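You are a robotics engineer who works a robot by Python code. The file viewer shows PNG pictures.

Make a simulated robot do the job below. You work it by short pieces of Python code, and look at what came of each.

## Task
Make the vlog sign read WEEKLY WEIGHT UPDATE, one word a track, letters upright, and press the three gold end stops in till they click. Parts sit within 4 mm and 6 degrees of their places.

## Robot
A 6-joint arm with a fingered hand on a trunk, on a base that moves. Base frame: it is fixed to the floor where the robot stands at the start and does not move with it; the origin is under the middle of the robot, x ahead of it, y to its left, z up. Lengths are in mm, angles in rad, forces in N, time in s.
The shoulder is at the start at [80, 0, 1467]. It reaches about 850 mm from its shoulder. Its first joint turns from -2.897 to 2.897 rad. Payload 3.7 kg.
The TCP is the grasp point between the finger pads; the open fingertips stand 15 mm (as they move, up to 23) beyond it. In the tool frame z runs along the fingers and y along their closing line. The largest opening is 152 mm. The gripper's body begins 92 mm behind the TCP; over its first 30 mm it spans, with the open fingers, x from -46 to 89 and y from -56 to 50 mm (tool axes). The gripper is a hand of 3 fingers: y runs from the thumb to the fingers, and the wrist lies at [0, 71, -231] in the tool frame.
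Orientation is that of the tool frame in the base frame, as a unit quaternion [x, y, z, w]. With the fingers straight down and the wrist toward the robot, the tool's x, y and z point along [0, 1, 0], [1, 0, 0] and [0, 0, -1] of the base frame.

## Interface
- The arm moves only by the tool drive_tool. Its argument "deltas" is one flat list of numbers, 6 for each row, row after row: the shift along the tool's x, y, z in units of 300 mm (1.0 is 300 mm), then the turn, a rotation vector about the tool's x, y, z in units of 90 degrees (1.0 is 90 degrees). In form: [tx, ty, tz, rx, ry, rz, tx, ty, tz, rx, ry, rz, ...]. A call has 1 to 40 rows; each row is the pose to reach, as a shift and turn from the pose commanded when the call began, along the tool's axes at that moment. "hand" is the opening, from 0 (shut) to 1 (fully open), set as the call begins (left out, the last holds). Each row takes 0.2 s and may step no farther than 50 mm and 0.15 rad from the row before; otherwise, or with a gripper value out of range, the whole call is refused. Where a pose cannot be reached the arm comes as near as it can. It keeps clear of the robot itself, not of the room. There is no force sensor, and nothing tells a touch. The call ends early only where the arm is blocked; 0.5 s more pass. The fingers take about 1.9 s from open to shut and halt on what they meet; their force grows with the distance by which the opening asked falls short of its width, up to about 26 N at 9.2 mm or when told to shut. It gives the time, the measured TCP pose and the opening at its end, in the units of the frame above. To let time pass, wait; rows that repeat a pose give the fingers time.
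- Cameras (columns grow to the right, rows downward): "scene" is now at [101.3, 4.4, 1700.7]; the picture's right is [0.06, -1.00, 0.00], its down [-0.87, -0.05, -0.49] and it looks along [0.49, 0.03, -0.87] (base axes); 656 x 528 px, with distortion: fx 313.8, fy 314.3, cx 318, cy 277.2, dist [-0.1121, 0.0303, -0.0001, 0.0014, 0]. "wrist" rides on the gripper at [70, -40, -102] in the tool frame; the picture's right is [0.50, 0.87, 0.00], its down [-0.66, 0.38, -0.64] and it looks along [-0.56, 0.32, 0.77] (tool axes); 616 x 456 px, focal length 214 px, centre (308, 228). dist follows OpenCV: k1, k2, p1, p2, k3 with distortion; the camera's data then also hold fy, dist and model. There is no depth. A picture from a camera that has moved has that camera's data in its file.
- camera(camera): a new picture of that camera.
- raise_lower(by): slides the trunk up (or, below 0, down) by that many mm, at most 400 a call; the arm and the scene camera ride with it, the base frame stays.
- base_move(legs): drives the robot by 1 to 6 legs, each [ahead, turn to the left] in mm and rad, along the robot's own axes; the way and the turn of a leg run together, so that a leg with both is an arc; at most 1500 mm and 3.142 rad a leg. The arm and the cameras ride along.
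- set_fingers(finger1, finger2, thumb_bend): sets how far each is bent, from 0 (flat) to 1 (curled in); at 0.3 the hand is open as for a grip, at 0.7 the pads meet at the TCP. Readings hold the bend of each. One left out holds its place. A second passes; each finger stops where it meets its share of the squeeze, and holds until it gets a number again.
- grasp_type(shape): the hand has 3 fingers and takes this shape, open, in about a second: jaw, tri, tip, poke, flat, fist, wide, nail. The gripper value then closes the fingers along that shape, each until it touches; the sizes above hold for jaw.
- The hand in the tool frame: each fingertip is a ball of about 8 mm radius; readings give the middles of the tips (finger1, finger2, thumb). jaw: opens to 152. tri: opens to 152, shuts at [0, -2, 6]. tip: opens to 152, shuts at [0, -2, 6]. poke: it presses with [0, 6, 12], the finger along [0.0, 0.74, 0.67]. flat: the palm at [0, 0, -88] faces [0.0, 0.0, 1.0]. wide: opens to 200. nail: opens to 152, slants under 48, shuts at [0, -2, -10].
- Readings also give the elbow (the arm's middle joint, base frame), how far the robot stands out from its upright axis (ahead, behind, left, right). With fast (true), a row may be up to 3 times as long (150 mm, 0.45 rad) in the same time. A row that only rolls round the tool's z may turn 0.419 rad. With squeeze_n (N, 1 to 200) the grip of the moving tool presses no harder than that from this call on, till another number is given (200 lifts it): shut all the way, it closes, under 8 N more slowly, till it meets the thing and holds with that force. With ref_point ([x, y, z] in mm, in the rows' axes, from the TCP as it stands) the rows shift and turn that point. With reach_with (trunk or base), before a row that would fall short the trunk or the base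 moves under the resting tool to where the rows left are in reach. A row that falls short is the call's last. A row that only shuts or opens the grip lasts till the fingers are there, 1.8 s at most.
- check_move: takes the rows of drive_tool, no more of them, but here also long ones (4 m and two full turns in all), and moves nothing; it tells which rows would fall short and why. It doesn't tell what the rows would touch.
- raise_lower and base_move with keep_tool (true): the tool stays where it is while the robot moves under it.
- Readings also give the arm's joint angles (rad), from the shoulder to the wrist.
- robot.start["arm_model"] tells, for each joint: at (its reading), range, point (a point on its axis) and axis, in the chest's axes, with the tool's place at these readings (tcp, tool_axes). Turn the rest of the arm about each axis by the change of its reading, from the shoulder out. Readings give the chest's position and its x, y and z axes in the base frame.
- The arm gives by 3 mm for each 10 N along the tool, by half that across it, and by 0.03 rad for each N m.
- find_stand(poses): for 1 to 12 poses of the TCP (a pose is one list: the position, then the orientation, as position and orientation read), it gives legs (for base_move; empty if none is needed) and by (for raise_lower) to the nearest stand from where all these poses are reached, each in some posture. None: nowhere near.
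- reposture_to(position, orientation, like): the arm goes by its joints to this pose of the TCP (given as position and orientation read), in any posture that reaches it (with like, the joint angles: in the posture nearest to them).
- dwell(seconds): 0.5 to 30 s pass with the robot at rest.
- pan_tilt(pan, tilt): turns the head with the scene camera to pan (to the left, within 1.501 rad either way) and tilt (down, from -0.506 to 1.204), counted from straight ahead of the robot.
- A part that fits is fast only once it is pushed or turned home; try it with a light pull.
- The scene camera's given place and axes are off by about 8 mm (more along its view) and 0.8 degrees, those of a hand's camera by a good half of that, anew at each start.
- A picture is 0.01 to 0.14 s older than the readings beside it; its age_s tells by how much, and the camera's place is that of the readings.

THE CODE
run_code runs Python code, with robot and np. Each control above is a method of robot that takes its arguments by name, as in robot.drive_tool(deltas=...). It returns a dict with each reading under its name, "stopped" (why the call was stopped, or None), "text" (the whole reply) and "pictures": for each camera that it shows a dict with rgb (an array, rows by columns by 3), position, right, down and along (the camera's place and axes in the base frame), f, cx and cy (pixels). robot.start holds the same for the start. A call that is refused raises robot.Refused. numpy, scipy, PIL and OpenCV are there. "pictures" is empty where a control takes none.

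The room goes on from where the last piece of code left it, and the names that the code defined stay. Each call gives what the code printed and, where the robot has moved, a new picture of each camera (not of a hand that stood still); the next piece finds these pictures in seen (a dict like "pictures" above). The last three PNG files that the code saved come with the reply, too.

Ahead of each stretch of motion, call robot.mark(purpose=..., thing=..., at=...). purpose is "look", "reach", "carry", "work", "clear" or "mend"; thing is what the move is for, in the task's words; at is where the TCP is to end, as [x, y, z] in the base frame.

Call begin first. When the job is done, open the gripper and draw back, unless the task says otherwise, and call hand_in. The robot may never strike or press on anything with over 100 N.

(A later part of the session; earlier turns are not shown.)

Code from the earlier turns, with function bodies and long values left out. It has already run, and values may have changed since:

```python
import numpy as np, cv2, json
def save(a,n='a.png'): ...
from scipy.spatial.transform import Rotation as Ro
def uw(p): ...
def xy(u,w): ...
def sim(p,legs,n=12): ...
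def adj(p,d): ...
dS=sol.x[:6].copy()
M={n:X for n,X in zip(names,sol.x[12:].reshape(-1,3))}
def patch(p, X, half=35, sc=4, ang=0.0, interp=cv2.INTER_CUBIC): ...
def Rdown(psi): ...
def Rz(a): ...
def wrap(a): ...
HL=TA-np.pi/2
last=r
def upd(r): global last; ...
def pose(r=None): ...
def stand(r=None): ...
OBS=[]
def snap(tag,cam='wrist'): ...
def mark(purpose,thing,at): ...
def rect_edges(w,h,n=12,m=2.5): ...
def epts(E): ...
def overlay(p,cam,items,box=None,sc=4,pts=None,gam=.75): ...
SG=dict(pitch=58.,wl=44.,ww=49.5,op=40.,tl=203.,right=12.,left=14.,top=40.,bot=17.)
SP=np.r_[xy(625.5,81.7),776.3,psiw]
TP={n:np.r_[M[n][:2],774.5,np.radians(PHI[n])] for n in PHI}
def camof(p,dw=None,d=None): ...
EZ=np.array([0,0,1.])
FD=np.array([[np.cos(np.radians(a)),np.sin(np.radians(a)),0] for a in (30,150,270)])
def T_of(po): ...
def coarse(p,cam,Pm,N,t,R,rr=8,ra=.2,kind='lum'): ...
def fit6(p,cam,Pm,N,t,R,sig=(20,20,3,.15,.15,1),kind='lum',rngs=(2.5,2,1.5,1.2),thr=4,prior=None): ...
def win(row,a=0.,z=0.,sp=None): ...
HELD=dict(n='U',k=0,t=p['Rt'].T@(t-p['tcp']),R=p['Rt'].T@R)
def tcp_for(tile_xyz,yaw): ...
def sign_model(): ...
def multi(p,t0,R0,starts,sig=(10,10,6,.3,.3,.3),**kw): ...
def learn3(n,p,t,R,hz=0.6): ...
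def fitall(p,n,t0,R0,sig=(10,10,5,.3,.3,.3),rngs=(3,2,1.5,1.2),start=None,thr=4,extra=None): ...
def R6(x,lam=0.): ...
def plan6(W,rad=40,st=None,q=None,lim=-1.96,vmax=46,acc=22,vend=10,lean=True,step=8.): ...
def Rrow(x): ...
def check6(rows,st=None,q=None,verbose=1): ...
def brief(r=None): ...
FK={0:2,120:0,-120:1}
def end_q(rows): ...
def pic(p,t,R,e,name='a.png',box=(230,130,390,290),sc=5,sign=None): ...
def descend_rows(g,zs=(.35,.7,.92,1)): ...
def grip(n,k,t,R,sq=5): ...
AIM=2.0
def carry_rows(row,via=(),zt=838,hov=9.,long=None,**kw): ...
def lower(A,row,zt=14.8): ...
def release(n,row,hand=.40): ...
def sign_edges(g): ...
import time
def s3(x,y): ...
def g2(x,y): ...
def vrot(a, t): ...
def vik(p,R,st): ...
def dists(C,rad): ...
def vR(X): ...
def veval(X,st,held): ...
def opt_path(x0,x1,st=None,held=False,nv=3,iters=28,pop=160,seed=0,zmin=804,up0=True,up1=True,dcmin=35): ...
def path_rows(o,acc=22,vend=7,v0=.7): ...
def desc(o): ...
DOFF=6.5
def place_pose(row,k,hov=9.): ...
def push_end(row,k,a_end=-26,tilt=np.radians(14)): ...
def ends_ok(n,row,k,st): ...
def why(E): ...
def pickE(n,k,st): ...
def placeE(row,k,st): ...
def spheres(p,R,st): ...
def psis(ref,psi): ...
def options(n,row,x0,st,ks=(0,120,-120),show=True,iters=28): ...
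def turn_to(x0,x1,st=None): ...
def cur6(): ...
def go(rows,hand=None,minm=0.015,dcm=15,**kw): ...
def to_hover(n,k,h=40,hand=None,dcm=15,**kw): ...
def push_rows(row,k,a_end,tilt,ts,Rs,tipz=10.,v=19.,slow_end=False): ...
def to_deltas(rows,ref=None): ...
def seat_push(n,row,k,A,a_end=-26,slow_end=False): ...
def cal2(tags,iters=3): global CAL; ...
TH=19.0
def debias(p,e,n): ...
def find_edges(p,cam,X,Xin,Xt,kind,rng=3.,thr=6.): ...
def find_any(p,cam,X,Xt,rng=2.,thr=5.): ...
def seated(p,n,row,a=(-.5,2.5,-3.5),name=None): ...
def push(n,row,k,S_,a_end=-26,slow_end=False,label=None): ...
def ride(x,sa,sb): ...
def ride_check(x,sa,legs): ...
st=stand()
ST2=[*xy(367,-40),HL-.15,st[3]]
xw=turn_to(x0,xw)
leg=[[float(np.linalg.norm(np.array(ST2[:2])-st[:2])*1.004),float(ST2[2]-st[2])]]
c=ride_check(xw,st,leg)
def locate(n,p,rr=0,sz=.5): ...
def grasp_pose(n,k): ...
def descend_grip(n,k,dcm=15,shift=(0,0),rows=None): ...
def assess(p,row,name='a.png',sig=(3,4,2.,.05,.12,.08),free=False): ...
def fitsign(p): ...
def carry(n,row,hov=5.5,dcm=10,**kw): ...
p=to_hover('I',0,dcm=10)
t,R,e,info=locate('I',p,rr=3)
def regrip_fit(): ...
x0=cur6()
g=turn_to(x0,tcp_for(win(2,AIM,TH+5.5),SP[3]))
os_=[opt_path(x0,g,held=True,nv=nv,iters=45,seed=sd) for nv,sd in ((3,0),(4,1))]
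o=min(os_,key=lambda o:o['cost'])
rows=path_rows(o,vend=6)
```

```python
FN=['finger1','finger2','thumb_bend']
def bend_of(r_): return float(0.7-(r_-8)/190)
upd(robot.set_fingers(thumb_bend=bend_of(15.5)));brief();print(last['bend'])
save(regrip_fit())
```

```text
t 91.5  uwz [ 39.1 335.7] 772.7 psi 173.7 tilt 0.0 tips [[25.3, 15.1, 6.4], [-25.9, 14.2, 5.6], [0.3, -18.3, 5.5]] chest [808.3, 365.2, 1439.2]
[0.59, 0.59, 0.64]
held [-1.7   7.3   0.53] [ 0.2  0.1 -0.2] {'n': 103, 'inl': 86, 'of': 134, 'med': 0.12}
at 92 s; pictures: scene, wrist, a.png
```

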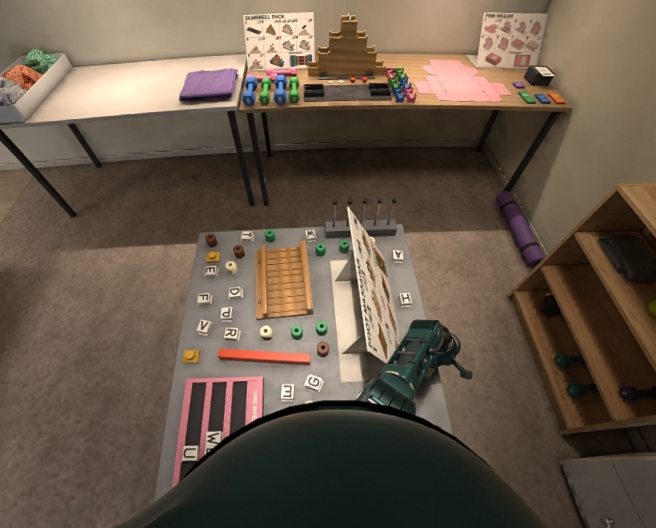

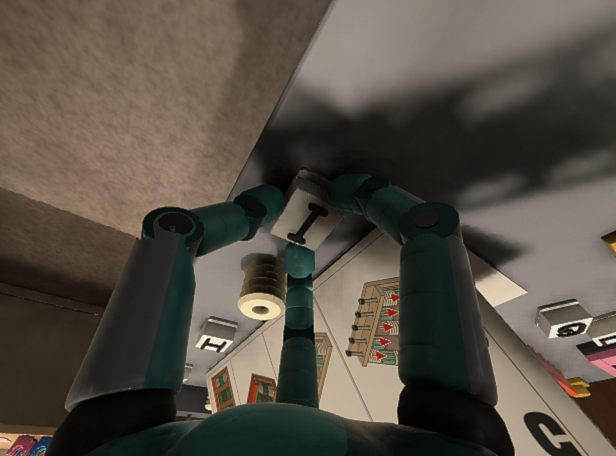

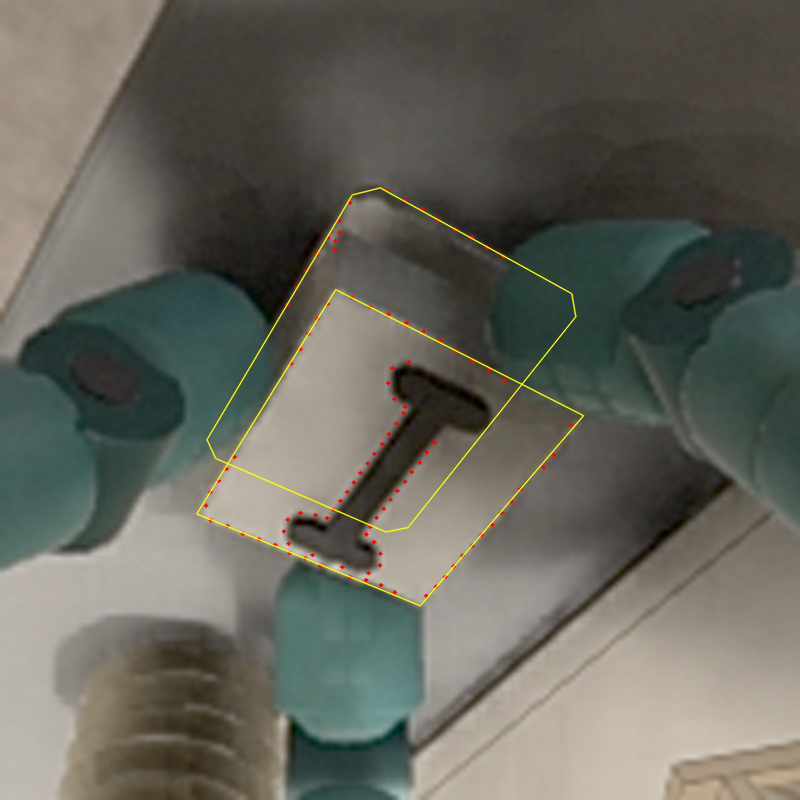

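```python
A_=carry('I',2,nv=4,iters=45,seed=1)
```

```text
T 18 pen 0.0 card 25 col 27 mq 0.06 D 578 tilt 21
rows 20 D 569 mq 0.06 dq 0.28 card 26 | t 95.9  uwz [629.2  71. ] 799.8 psi 79.9 tilt 0.3 tips [[25.4, 14.1, 5.3], [-25.9, 14.2, 5.6], [0.3, -18.3, 5.5]] chest [808.1, 365.3, 1439.2]
   miss [ 0.   0.8 -0.1] [-0.22  0.14  0.44]
  sign shift [ 0.04 -0.42  0.68] [0.01 0.16 0.02] 198 0.08 | in tool [-0.28  7.11  1.25] {'n': 95, 'inl': 73, 'of': 134, 'med': 0.14}
  tile bottom rel window (a,b,z) [ 2.46 -1.32  4.01] rot [-1.3  1.4  1. ]
at 96 s; pictures: scene, wrist, b.png
```

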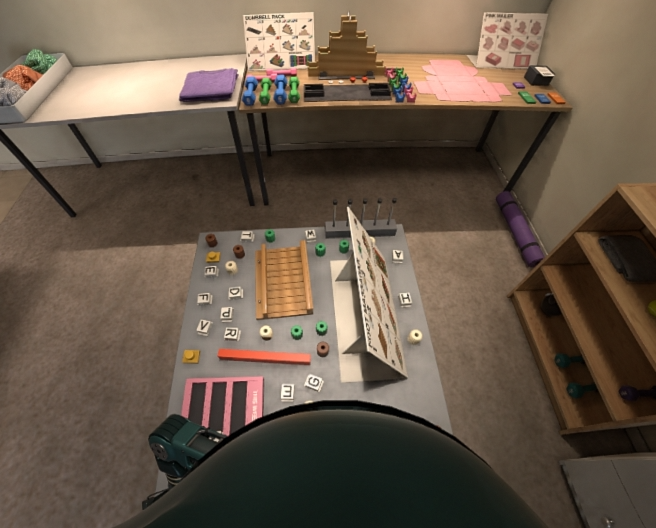

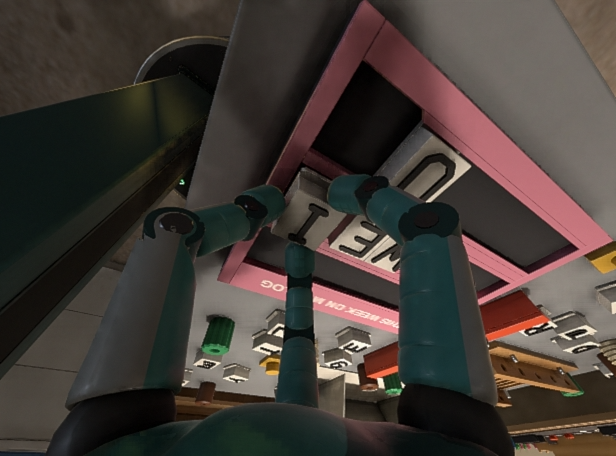

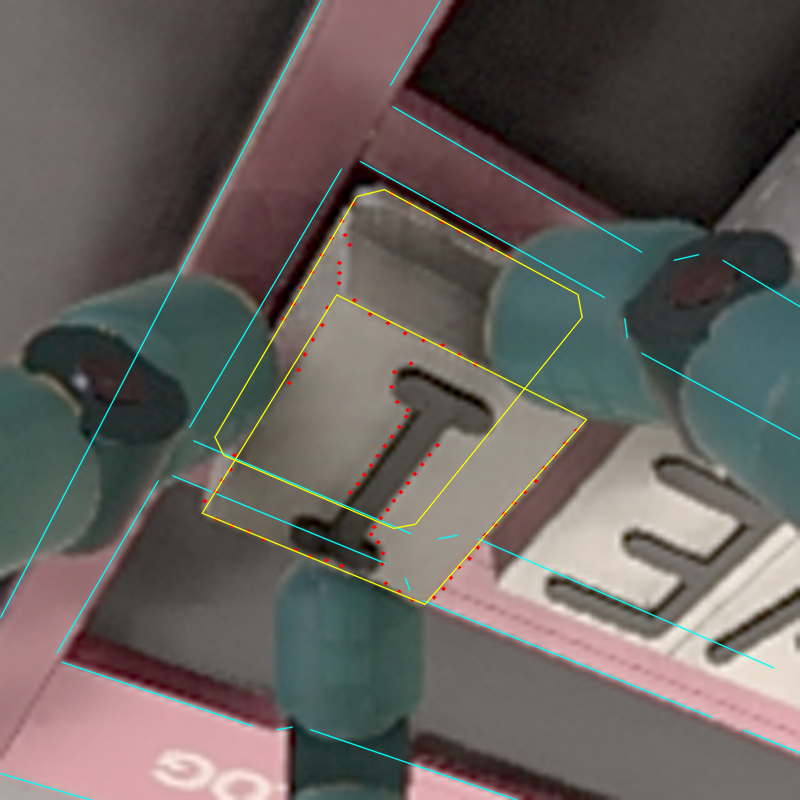

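```python
def aligned(A,gain=1.):
    p0,R0=pose();Rs=A['Rs'];d=Rs@np.array([AIM-A['off'][0],-A['off'][1],0])*gain;bot=A['t']+A['R']@[0,0,-TH]
    dy=-np.radians(A['rv'][2])*(abs(A['rv'][2])>.7);dR=Rz(dy)
    if abs(A['rv'][0])>1.5: dR=Ro.from_rotvec(-Rs[:,0]*np.radians(np.clip(A['rv'][0],-3,3))).as_matrix()@dR
    return bot+d+dR@(p0-bot),Ro.from_matrix(dR@R0).as_rotvec()
def seat_push(n,row,k,A,a_end=-26,slow_end=False):
    for it in range(3):
        assert A['i2']['inl']>.4*A['i2']['of'] and np.abs(A['off'][:2]-[AIM,0]).max()<7 and np.abs(A['rv']).max()<8,'odd pose over the window'
        HELD.update(t=A['tt'],R=A['Rt'])
        if it==2 or (abs(A['off'][1])<(.55,.8)[it] and abs(A['off'][0]-AIM)<2 and abs(A['rv'][2])<2): break
        p1,rv=aligned(A);p1[2]-=max(0,A['off'][2]-2.8);go(np.array([np.r_[p1,rv]]));A=assess(snap(n+'_over'),row,name=None)
    p1,rv=aligned(A,.7);z1=A['ts'][2]+max(14.8,A['tt'][2]+TH-7.0)
    go(np.array([np.r_[p1[:2],z,rv] for z in (p1[2]-max(0,A['off'][2]-2),z1+2,z1)]))
    B=assess(snap(n+'_in'),row,name=None,free=True);save(np.hstack([A['o'],B['o']]),'b.png')
    assert B['off'][2]<-2.2 and abs(B['rv'][0])<3.5,'not in the window'
    return rel_push(n,row,k,a_end,slow_end)
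def rel_push(n,row,k,a_end=-26,slow_end=False):
    S=release(n,row);save(S['o'],'c.png');assert S['ok'],'not seated'
    Pp=push(n,row,k,S,a_end,slow_end);save(np.hstack([S['o'][:680],Pp['o']]),'c.png');assert Pp['ok'],'push'
    return Pp
P_=seat_push('I',2,0,A_)
```

```text
rows 1 D 502 mq 0.32 dq 0.01 card 233 | t 96.6  uwz [629.   72.4] 797.9 psi 78.3 tilt 0.2 tips [[25.4, 14.1, 5.3], [-25.9, 14.2, 5.6], [0.3, -18.3, 5.5]] chest [808.3, 365.2, 1439.2]
   miss [ 0.7 -1.1 -0.7] [-0.01 -0.12 -0.58]
  sign shift [ 0.22 -0.42  0.77] [ 0.05 -0.04 -0.06] 200 0.09 | in tool [-1.99  6.7   0.12] {'n': 94, 'inl': 78, 'of': 134, 'med': 0.11}
  tile bottom rel window (a,b,z) [1.52 0.74 3.12] rot [-1.6  1.2 -0.5]
rows 3 D 513 mq 0.32 dq 0.04 card 235 | t 97.5  uwz [629.5  71.7] 790.9 psi 78.3 tilt 1.6 tips [[25.4, 14.1, 5.3], [-25.9, 14.2, 5.6], [0.3, -18.3, 5.5]] chest [808.4, 365.1, 1439.2]
   miss [-0.5  0.5  0.4] [ 0.09 -0.02 -0.01]
  sign shift [0.59 0.75 0.57] [ 0.06  0.02 -0.03] 201 0.1 | in tool [-1.4   6.03  1.  ] {'n': 89, 'inl': 73, 'of': 134, 'med': 0.11}
  tile bottom rel window (a,b,z) [ 2.42 -1.03 -4.53] rot [-0.2  1.3 -0.4]
t 99.1  uwz [629.3  71.5] 790.9 psi 78.3 tilt 1.5 tips [[34.1, 20.1, 5.7], [-33.6, 19.7, 7.3], [-0.2, -39.0, 5.8]] chest [808.5, 365.1, 1439.2]
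  seat I top [-0.22 -0.28 10.72] rot [-0.1 -0.2 -0.1] {'n': 113, 'inl': 97, 'of': 134, 'med': 0.11}
push yaw 0 rows 6 D 494 mq 0.36 dq 0.11 card 231 | t 100.5  uwz [628.1 134.8] 799.8 psi 78.5 tilt 13.5 tips [[34.1, 20.1, 5.7], [-34.2, 19.2, 7.0], [-0.2, -39.0, 5.8]] chest [808.7, 364.9, 1439.2]
   miss [ 1.7 -0.2 -0.4] [0.53 0.08 0.24]
  pushed I [-42.37  -0.03  10.57] [ 0.8 -0.4  0.8] {'n': 111, 'inl': 89, 'of': 134, 'med': 0.13}
at 101 s; pictures: scene, wrist, b.png, c.png
```

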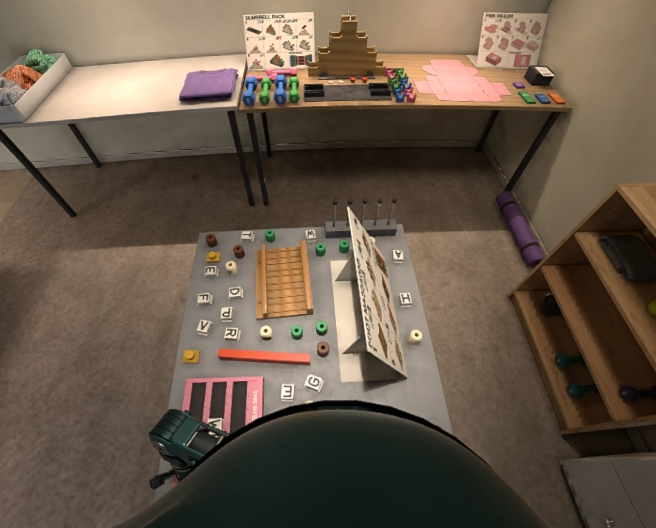

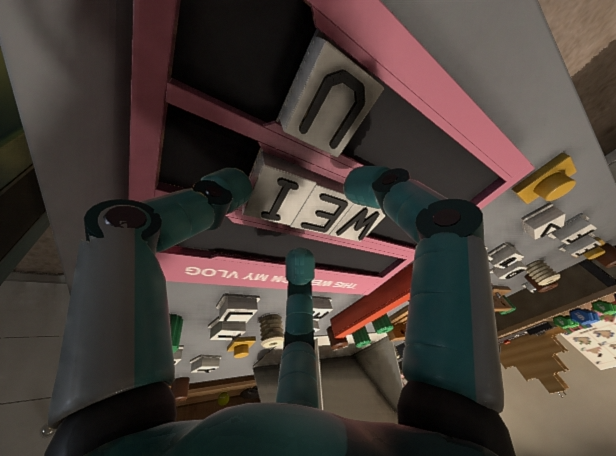

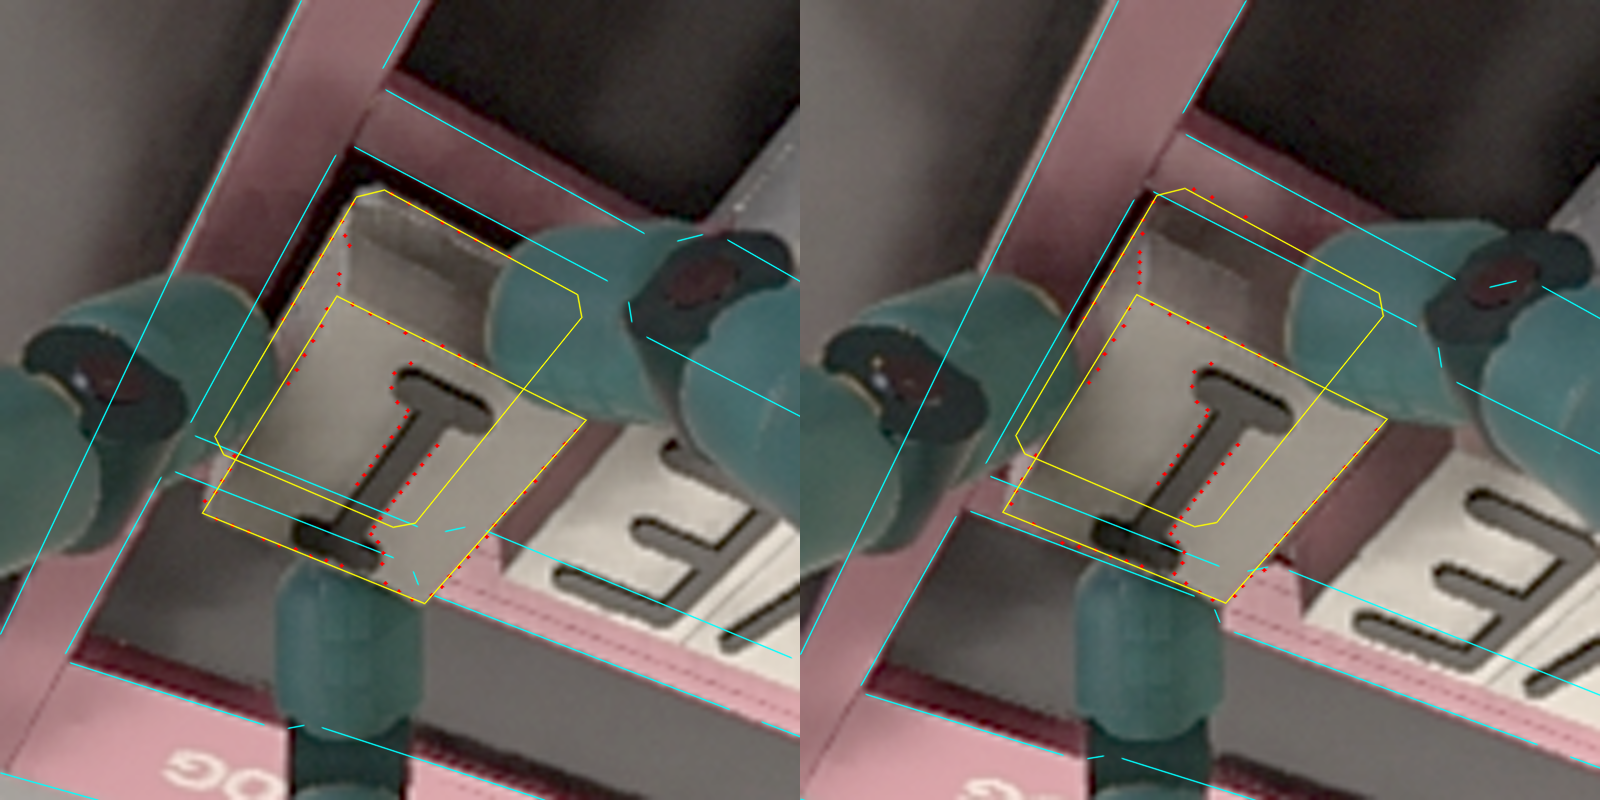

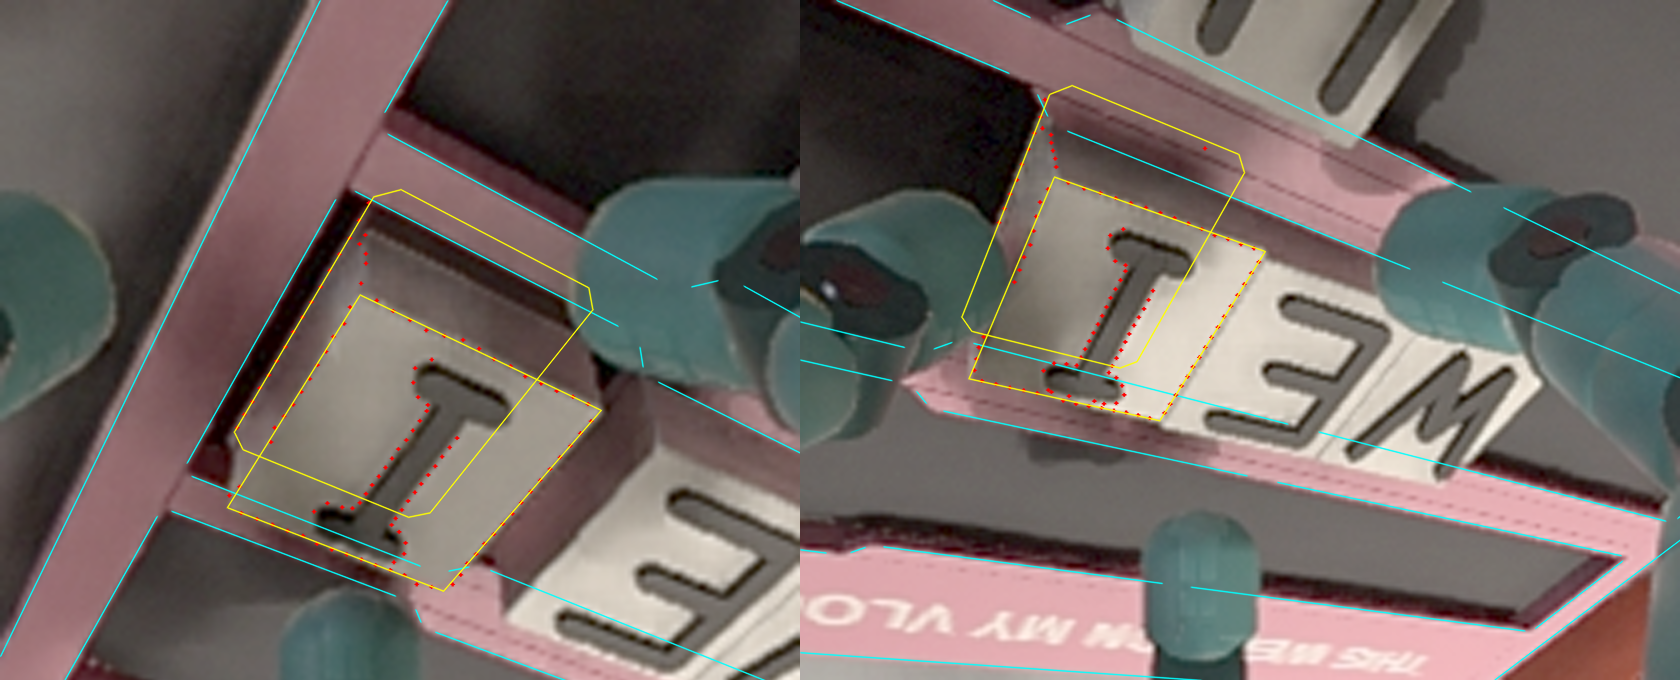

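```python
def grip(n,k,t,R,sq=5):
    p=OBS[-1];tt=p['Rt'].T@(t-p['tcp']);d=-(tt@FD[FK[k]]);rc=np.clip(16.85-d+8-2.5,13,20)
    kw={FN[i]:bend_of(rc if i==FK[k] else 20) for i in range(3)}
    upd(robot.set_fingers(**kw));brief();time.sleep(.7)
    p=snap(n+'_grip');out=[fitall(p,n,t,R,sig=(4,4,1,.05,.05,.1),rngs=(4,3,2,1.5,1.2),start=(t+R@[da,0,0],R)) for da in (0,-2.5,2.5)]
    t2,R2,info,e=max(out,key=lambda o:o[2]['inl'])
    HELD.update(n=n,k=k,t=p['Rt'].T@(t2-p['tcp']),R=p['Rt'].T@R2)
    print('held',np.round(HELD['t'],2),'ahead %.1f'%-(HELD['t']@FD[FK[k]]),'moved',np.round(R.T@(t2-t),1),np.round(np.degrees(Ro.from_matrix(R.T@R2).as_rotvec()),1),info,'r',np.round(np.hypot(*np.array(last['fingertips'])[:,:2].T),1),'rc',round(rc,1))
    return pic(p,t2,R2,e,None)
mark("reach","letter G",grasp_pose('G',120))
upd(robot.raise_lower(by=37));brief()
p=to_hover('G',120,up0=False);t,R,e,info=locate('G',p,rr=3);pic(p,t,R,e,'c.png',box=(200,90,420,300))
```

```text
t 101.6  uwz [627.5 134.9] 836.4 psi 78.4 tilt 13.6 tips [[34.1, 20.1, 5.7], [-32.7, 19.2, 7.5], [-0.2, -39.0, 5.8]] chest [808.3, 367.5, 1476.3]
T 13 pen 0.0 card 85 col 112 mq 0.06 D 504 tilt 14
rows 15 D 504 mq 0.06 dq 0.24 card 85 | t 105.0  uwz [366.6 293.1] 814.1 psi 175.9 tilt 0.3 tips [[34.1, 20.1, 5.7], [-32.7, 19.2, 7.5], [-0.2, -39.0, 5.8]] chest [808.3, 367.5, 1476.3]
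   miss [-0.5 -1.   1.1] [-0.23  0.25  0.29]
   G uw [364.9 298.8] yaw 55.8 z 772.1 moved [ 0.4 -0.9] 0.1 74 90 0.15
at 105 s; pictures: scene, wrist, c.png
```

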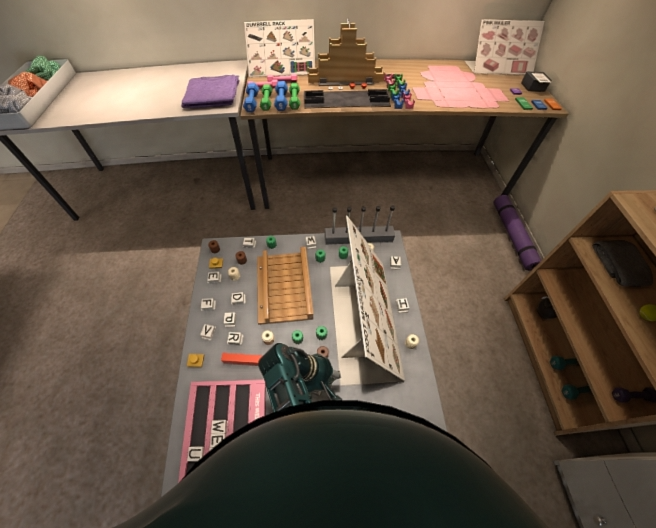

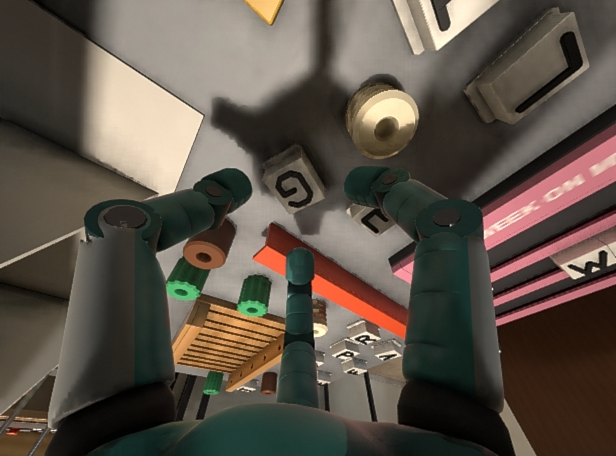

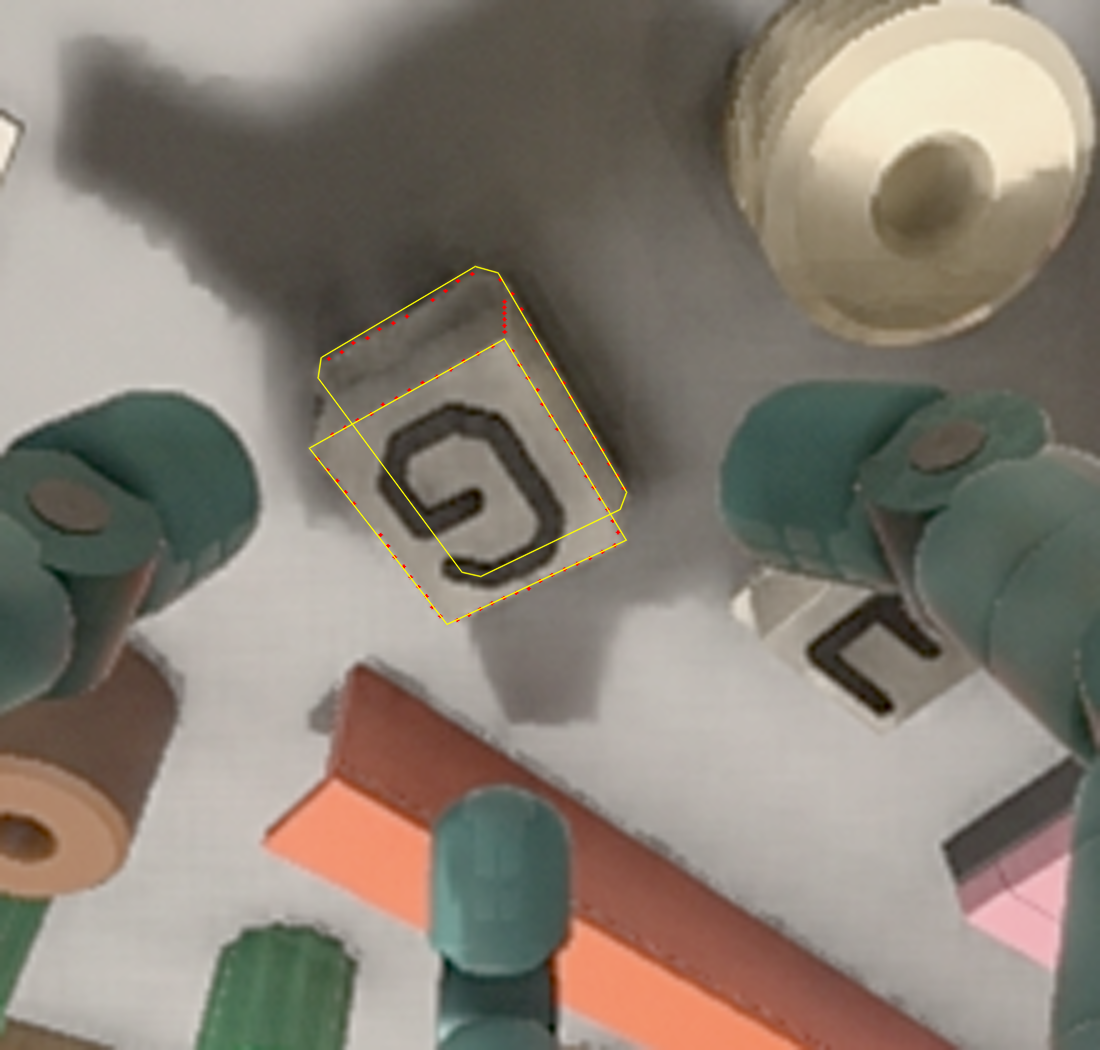

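```python
O={x['tag']:x for x in OBS};S4=snap('sc_L2','scene');S4c=adj(S4,dS)
def up(n,p,sc=4):
    c=p if 'dist' in p else dict(camof(p),rgb=p['rgb']);a=patch(c,TP[n][:3],28,sc,TP[n][3]).copy();cv2.putText(a,n,(2,14),0,.5,(255,0,0),1);return a
save(np.vstack([np.hstack([up('G',O['G_hover']),up('G',O['W1_hover']),up('K',O['E3_hover']),up('E2',O['L2_arrive']),up('Y',O['U_grip']),up('L',O['sign2']),up('T1',O['sign2'])]),
 np.hstack([up('E1',O['W1_hover']),up('P',S4c),up('D',S4c),up('E4',S4c),up('T2',S4c),up('W2',S4c),up('A',S4c)])]))
```

```text
at 105 s; pictures: a.png
```

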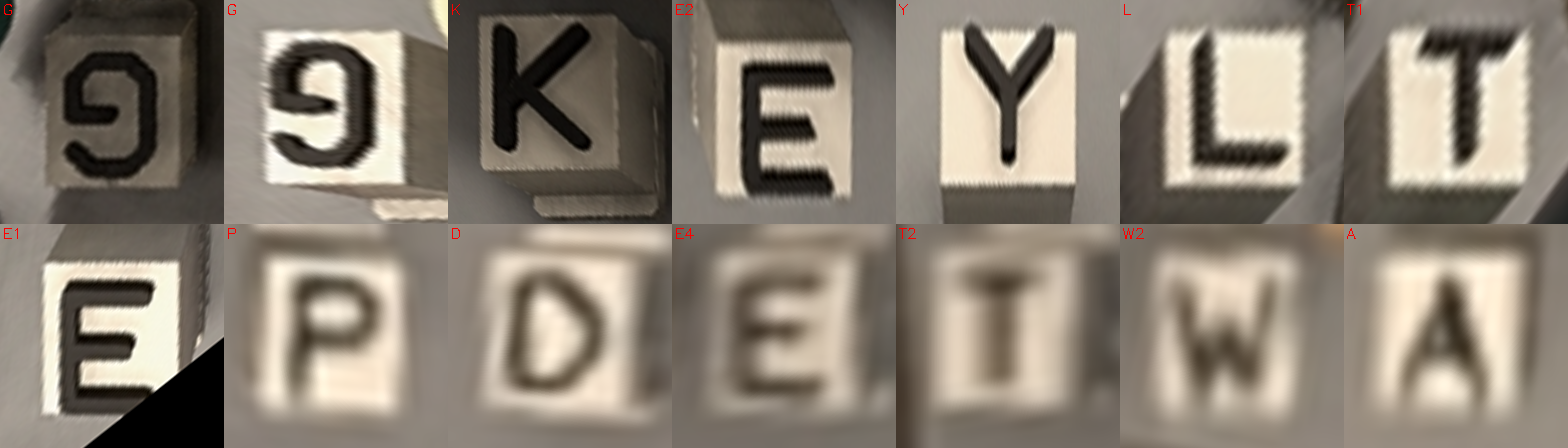

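```python
TP['G'][3]-=np.pi
res_=options('G',2,cur6(),stand())
```

```text
G 0 turns [  60. -156.] | T 8 pen 0.0 card 47 col 71 mq 0.45 D 503 tilt 0 | T 21 pen 0.0 card 54 col 49 mq 0.06 D 530 tilt 12
G 120 ends c # [550.15   0.4    0.13]
G -120 turns [-60. 204.] | T 8 pen 0.0 card 72 col 121 mq 0.06 D 544 tilt 2 | T 27 pen 0.0 card 62 col 92 mq 0.06 D 575 tilt 1
at 105 s; pictures: none, as the robot has not moved
```

```python
ROLL=np.array([(378.3,86.8),(377,228),(53,147),(55,416),(334,392),(410,447),(334,458),(502,450),(631,694),(611,759),(718,817),(504,826),(324,757),(239,766)],float)
DONE={'U','W1','E3','I','I180','H180'}
for n,a in (('R',77),('V',157),('F',84)): TP[n]=np.r_[M[n][:2],772.5,np.radians(a)]
def finger_pts(g,rs):
    R=Rdown(g[3]);out=[]
    for i,r_ in enumerate(rs):
        j=r_+(14 if r_<30 else 10);m=np.interp(r_,[11,29,40],[45,55,61])
        pts=np.array([np.r_[FD[i][:2]*a,z] for a,z in zip(np.r_[np.linspace(r_,j,5),np.linspace(j,m,4)[1:]],np.r_[np.linspace(6,-19,5),np.linspace(-19,-51,4)[1:]])])
        out.append(g[:3]+pts@R.T)
    return out
def fclear(n,k,rs=(39,39,39),g=None):
    g=grasp_pose(n,k) if g is None else g;res=[]
    for X in finger_pts(g,rs):
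        Q=np.c_[uw(X),X[:,2]];c=[]
        def box(P2,half,top): return np.hypot(np.linalg.norm(np.maximum(np.abs(P2)-half,0),axis=1),np.maximum(X[:,2]-top,0)).min()
        for r_ in ROLL: c.append((np.hypot(np.maximum(np.linalg.norm(Q[:,:2]-r_,axis=1)-17.5,0),np.maximum(Q[:,2]-791,0)).min(),'roller%d,%d'%tuple(r_)))
        for m,po in TP.items():
            if m==n or m in DONE or m[:1]==n[:1]=='H': continue
            P2=(X[:,:2]-po[:2])@Rz(po[3])[:2,:2];c.append((box(P2,[17,19],772.5) if m[:2]!='st' else min(box(P2,[22,25],762),box(P2,[11,11],777)),m))
        c.append((box(Q[:,:2]-[617,183],[112,137],775.5),'sign'));c.append((box(Q[:,:2]-[450,642],[80,138],799),'frame'))
        ang=np.arctan2(21,265);c.append((box((Q[:,:2]-[504,377])@Rz(ang)[:2,:2],[134,10],790),'bar'));c.append((box(Q[:,:2]-[168,849],[138,27],790),'rack'))
        m=min(c);res.append((round(m[0]-10,1),m[1]))
    return res
print(fclear('G',0))
g=turn_to(cur6(),grasp_pose('G',0));x0=cur6()
rows=plan6([x0,[*g[:2],806,g[3]],g],rad=[(30,14)],lean=False,vend=6,acc=18)
mark("reach","letter G",g);descend_grip('G',0,rows=rows)
```

```text
[(np.float64(30.2), 'roller377,228'), (np.float64(7.2), 'E1'), (np.float64(14.8), 'roller334,392')]
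rows 11 D 515 mq 0.49 dq 0.16 card 54 | t 107.5  uwz [362.  305.6] 772.5 psi -124.3 tilt 0.3 tips [[34.1, 20.1, 5.7], [-32.7, 19.2, 7.5], [-0.2, -39.0, 5.8]] chest [808.2, 367.1, 1476.3]
   miss [-0.4 -0.7 -0.5] [ 0.25  0.04 -0.09]
   G uw [364.  297.6] yaw -124.5 z 771.5 moved [-0.7  1.3] -0.3 64 84 0.15
   in hand: ahead 8.0 side 1.4 z 1.0 letter 82
t 108.8  uwz [362.1 305.1] 772.3 psi -124.3 tilt 0.3 tips [[26.4, 16.1, 7.9], [-26.6, 14.9, 8.0], [-0.1, -30.9, 9.5]] chest [808.2, 367.6, 1476.3]
held [ 1.08  8.51 -0.74] ahead 8.5 moved [-1.   0.2  1.5] [ 1.   0.2 -0.2] {'n': 162, 'inl': 137, 'of': 176, 'med': 0.14} r [30.9 30.5 30.9] rc 14.3
at 109 s; pictures: scene, wrist, a.png
```

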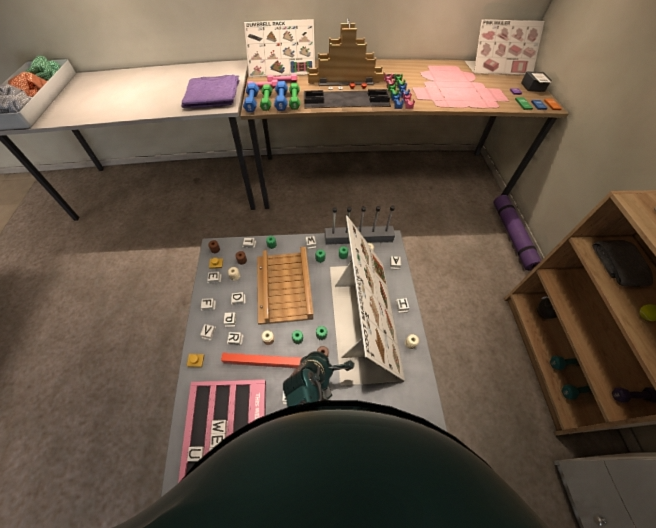

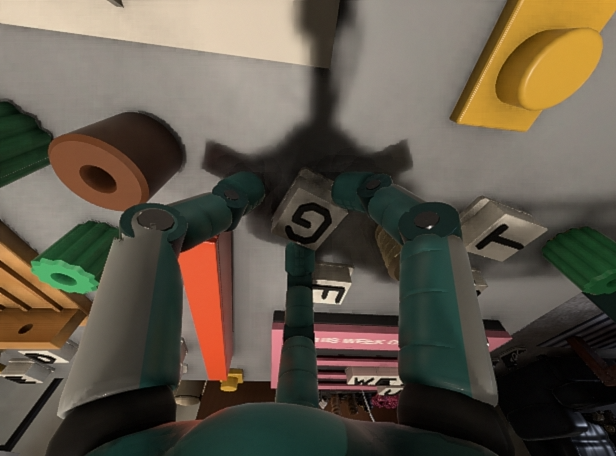

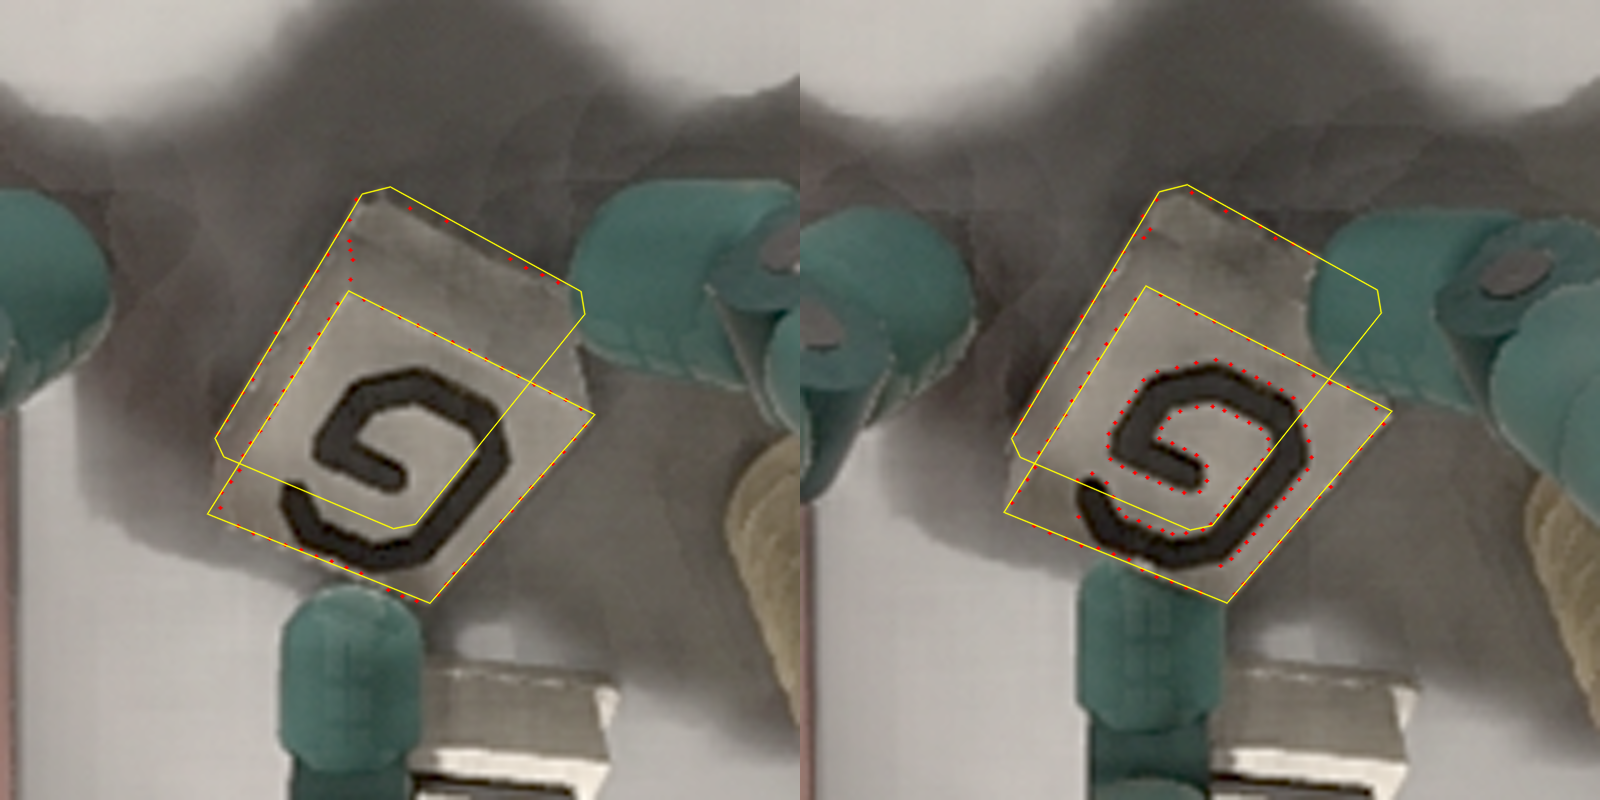

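```python
def close_on(n,k,t,R,sq=8):
    p=OBS[-1];tt=p['Rt'].T@(t-p['tcp']);d=-(tt@FD[FK[k]]);rc=np.clip(16.85-d+8-1.8,13,20)
    upd(robot.drive_tool(deltas=[0.]*6,hand=float((rc-8)/76),squeeze_n=sq));brief()
    if np.hypot(*last['fingertips'][FK[k]][:2])>rc+3.3:
        upd(robot.set_fingers(**{FN[FK[k]]:bend_of(rc-.5)}));brief()
    p=snap(n+'_grip');out=[fitall(p,n,t,R,sig=(4,4,1,.05,.05,.1),rngs=(4,3,2,1.5,1.2),start=(t+R@[da,0,0],R)) for da in (0,-2.5,2.5)]
    t2,R2,info,e=max(out,key=lambda o:o[2]['inl'])
    HELD.update(n=n,k=k,t=p['Rt'].T@(t2-p['tcp']),R=p['Rt'].T@R2)
    print('held',np.round(HELD['t'],2),'ahead %.1f'%-(HELD['t']@FD[FK[k]]),'moved',np.round(R.T@(t2-t),1),np.round(np.degrees(Ro.from_matrix(R.T@R2).as_rotvec()),1),info,'r',np.round(np.hypot(*np.array(last['fingertips'])[:,:2].T),1),'rc',round(rc,1))
    return pic(p,t2,R2,e,None)
grip=close_on
p=OBS[-1];save(grip('G',0,p['tcp']+p['Rt']@HELD['t'],p['Rt']@HELD['R']))
```

```text
t 109.8  uwz [362.1 305.1] 772.3 psi -124.3 tilt 0.3 tips [[25.7, 14.5, 6.4], [-23.9, 14.7, 7.3], [0.5, -15.9, 4.6]] chest [808.2, 367.6, 1476.3]
held [ 1.18  8.51 -2.16] ahead 8.5 moved [ 0.  -0.1  1.4] [-0.7 -0.8  0.5] {'n': 145, 'inl': 123, 'of': 176, 'med': 0.1} r [29.5 28.1 15.9] rc 14.5
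at 110 s; pictures: scene, wrist, a.png
```

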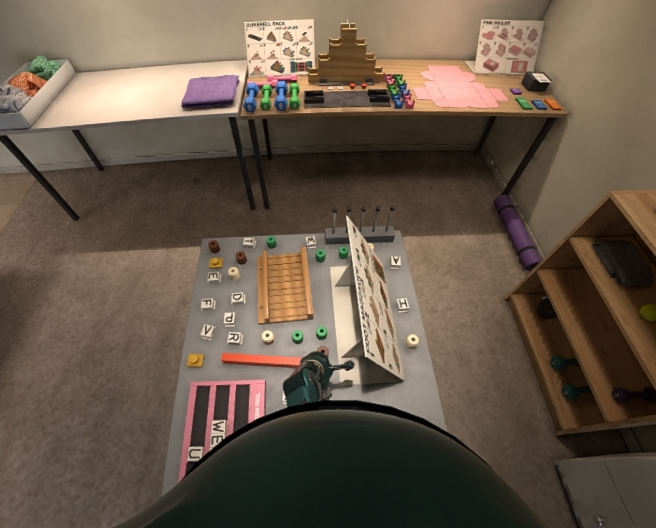

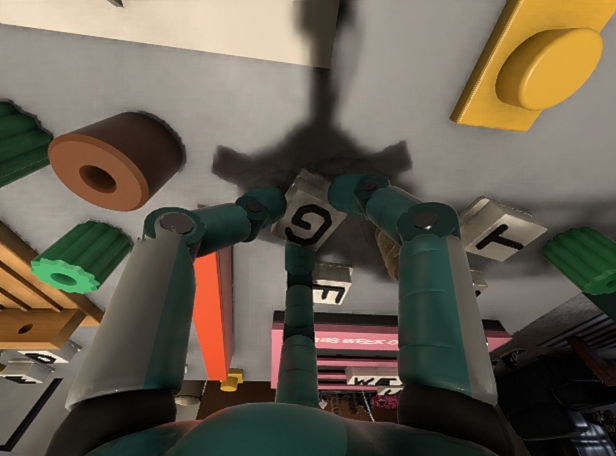

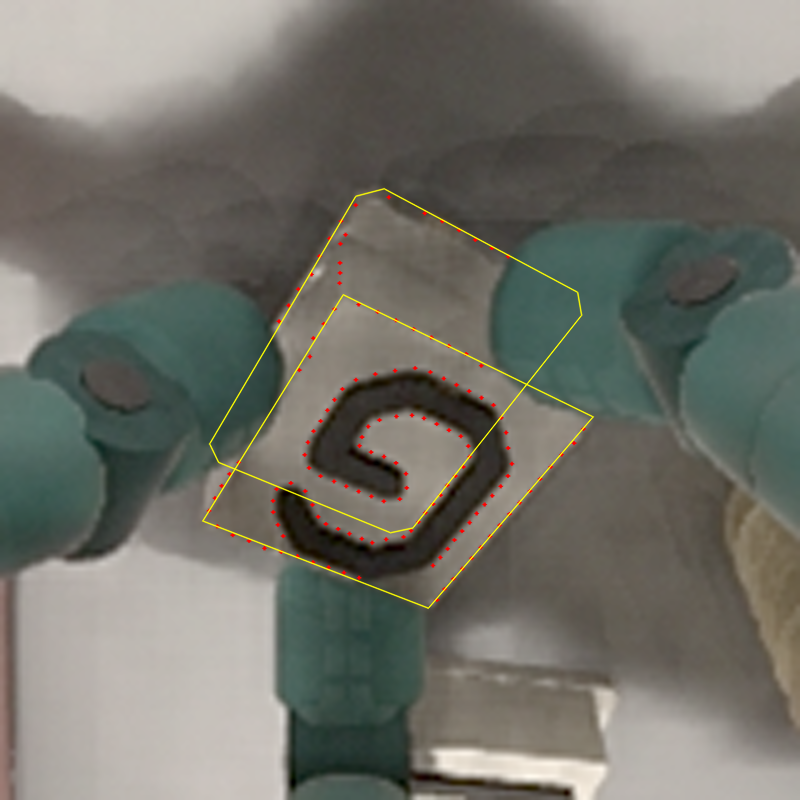

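```python
def seat_push(n,row,k,A,a_end=-26,slow_end=False):
    for it in range(3):
        assert A['i2']['inl']>.4*A['i2']['of'] and np.abs(A['off'][:2]-[AIM,0]).max()<7 and np.abs(A['rv']).max()<8,'odd pose over the window'
        HELD.update(t=A['tt'],R=A['Rt'])
        if it==2 or (abs(A['off'][1])<(.6,.85)[it] and abs(A['off'][0]-AIM)<2 and abs(A['rv'][2])<2): break
        p1,rv=aligned(A,.85);p1[2]-=max(0,A['off'][2]-2.8);go(np.array([np.r_[p1,rv]]));A=assess(snap(n+'_over'),row,name=None)
    p1,rv=aligned(A,.6);z1=A['ts'][2]+max(14.5,A['tt'][2]+TH-7.0);exp=A['off'][2]-(p1[2]-z1)
    go(np.array([np.r_[p1[:2],z,rv] for z in (p1[2]-max(0,A['off'][2]-2),z1+2,z1)]))
    B=assess(snap(n+'_in'),row,name=None,free=True);save(np.hstack([A['o'],B['o']]),'b.png');print('  expected depth %.1f'%exp)
    assert B['off'][2]<min(-1.2,exp+2.2) and abs(B['rv'][0])<3.5,'not in the window'
    DONE.add(n);return rel_push(n,row,k,a_end,slow_end)
A_=carry('G',2)
P_=seat_push('G',2,0,A_)
```

```text
T 21 pen 0.0 card 53 col 54 mq 0.06 D 534 tilt 12
rows 24 D 534 mq 0.06 dq 0.20 card 54 | t 115.1  uwz [628.   71.2] 799.6 psi 79.1 tilt 0.3 tips [[24.6, 14.4, 6.1], [-23.9, 14.7, 7.3], [0.0, -16.0, 5.0]] chest [808.1, 367.6, 1476.3]
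   miss [ 1.4 -0.9  2.3] [-0.24 -0.09 -0.29]
  sign shift [-0.8  -0.29  1.22] [ 0.01  0.06 -0.02] 199 0.08 | in tool [-0.08  7.25 -0.63] {'n': 134, 'inl': 105, 'of': 176, 'med': 0.12}
  tile bottom rel window (a,b,z) [ 3.6  -0.25  5.13] rot [-0.9 -0.5 -0.1]
rows 3 D 540 mq 0.45 dq 0.03 card 250 | t 116.2  uwz [627.   70.7] 792.0 psi 79.2 tilt 0.2 tips [[24.4, 14.4, 5.8], [-23.5, 14.0, 5.6], [0.0, -16.0, 5.0]] chest [807.9, 368.0, 1476.4]
   miss [-0.6  1.6  1.4] [0.01 0.11 0.11]
  sign shift [-0.16 -0.26  0.87] [ 0.03 -0.1   0.04] 205 0.1 | in tool [ 0.56  7.12 -1.52] {'n': 140, 'inl': 106, 'of': 176, 'med': 0.17}
  tile bottom rel window (a,b,z) [ 3.67  1.92 -1.19] rot [ 4.6 -0.5 -0.2]
  expected depth -3.8
Traceback (most recent call last):
  File "code76", line 14, in <module>
    P_=seat_push('G',2,0,A_)
  File "code76", line 11, in seat_push
    assert B['off'][2]<min(-1.2,exp+2.2) and abs(B['rv'][0])<3.5,'not in the window'
           ^^^^^^^^^^^^^^^^^^^^^^^^^^^^^^^^^^^^^^^^^^^^^^^^^^^^^
AssertionError: not in the window
at 116 s; pictures: scene, wrist, b.png
```

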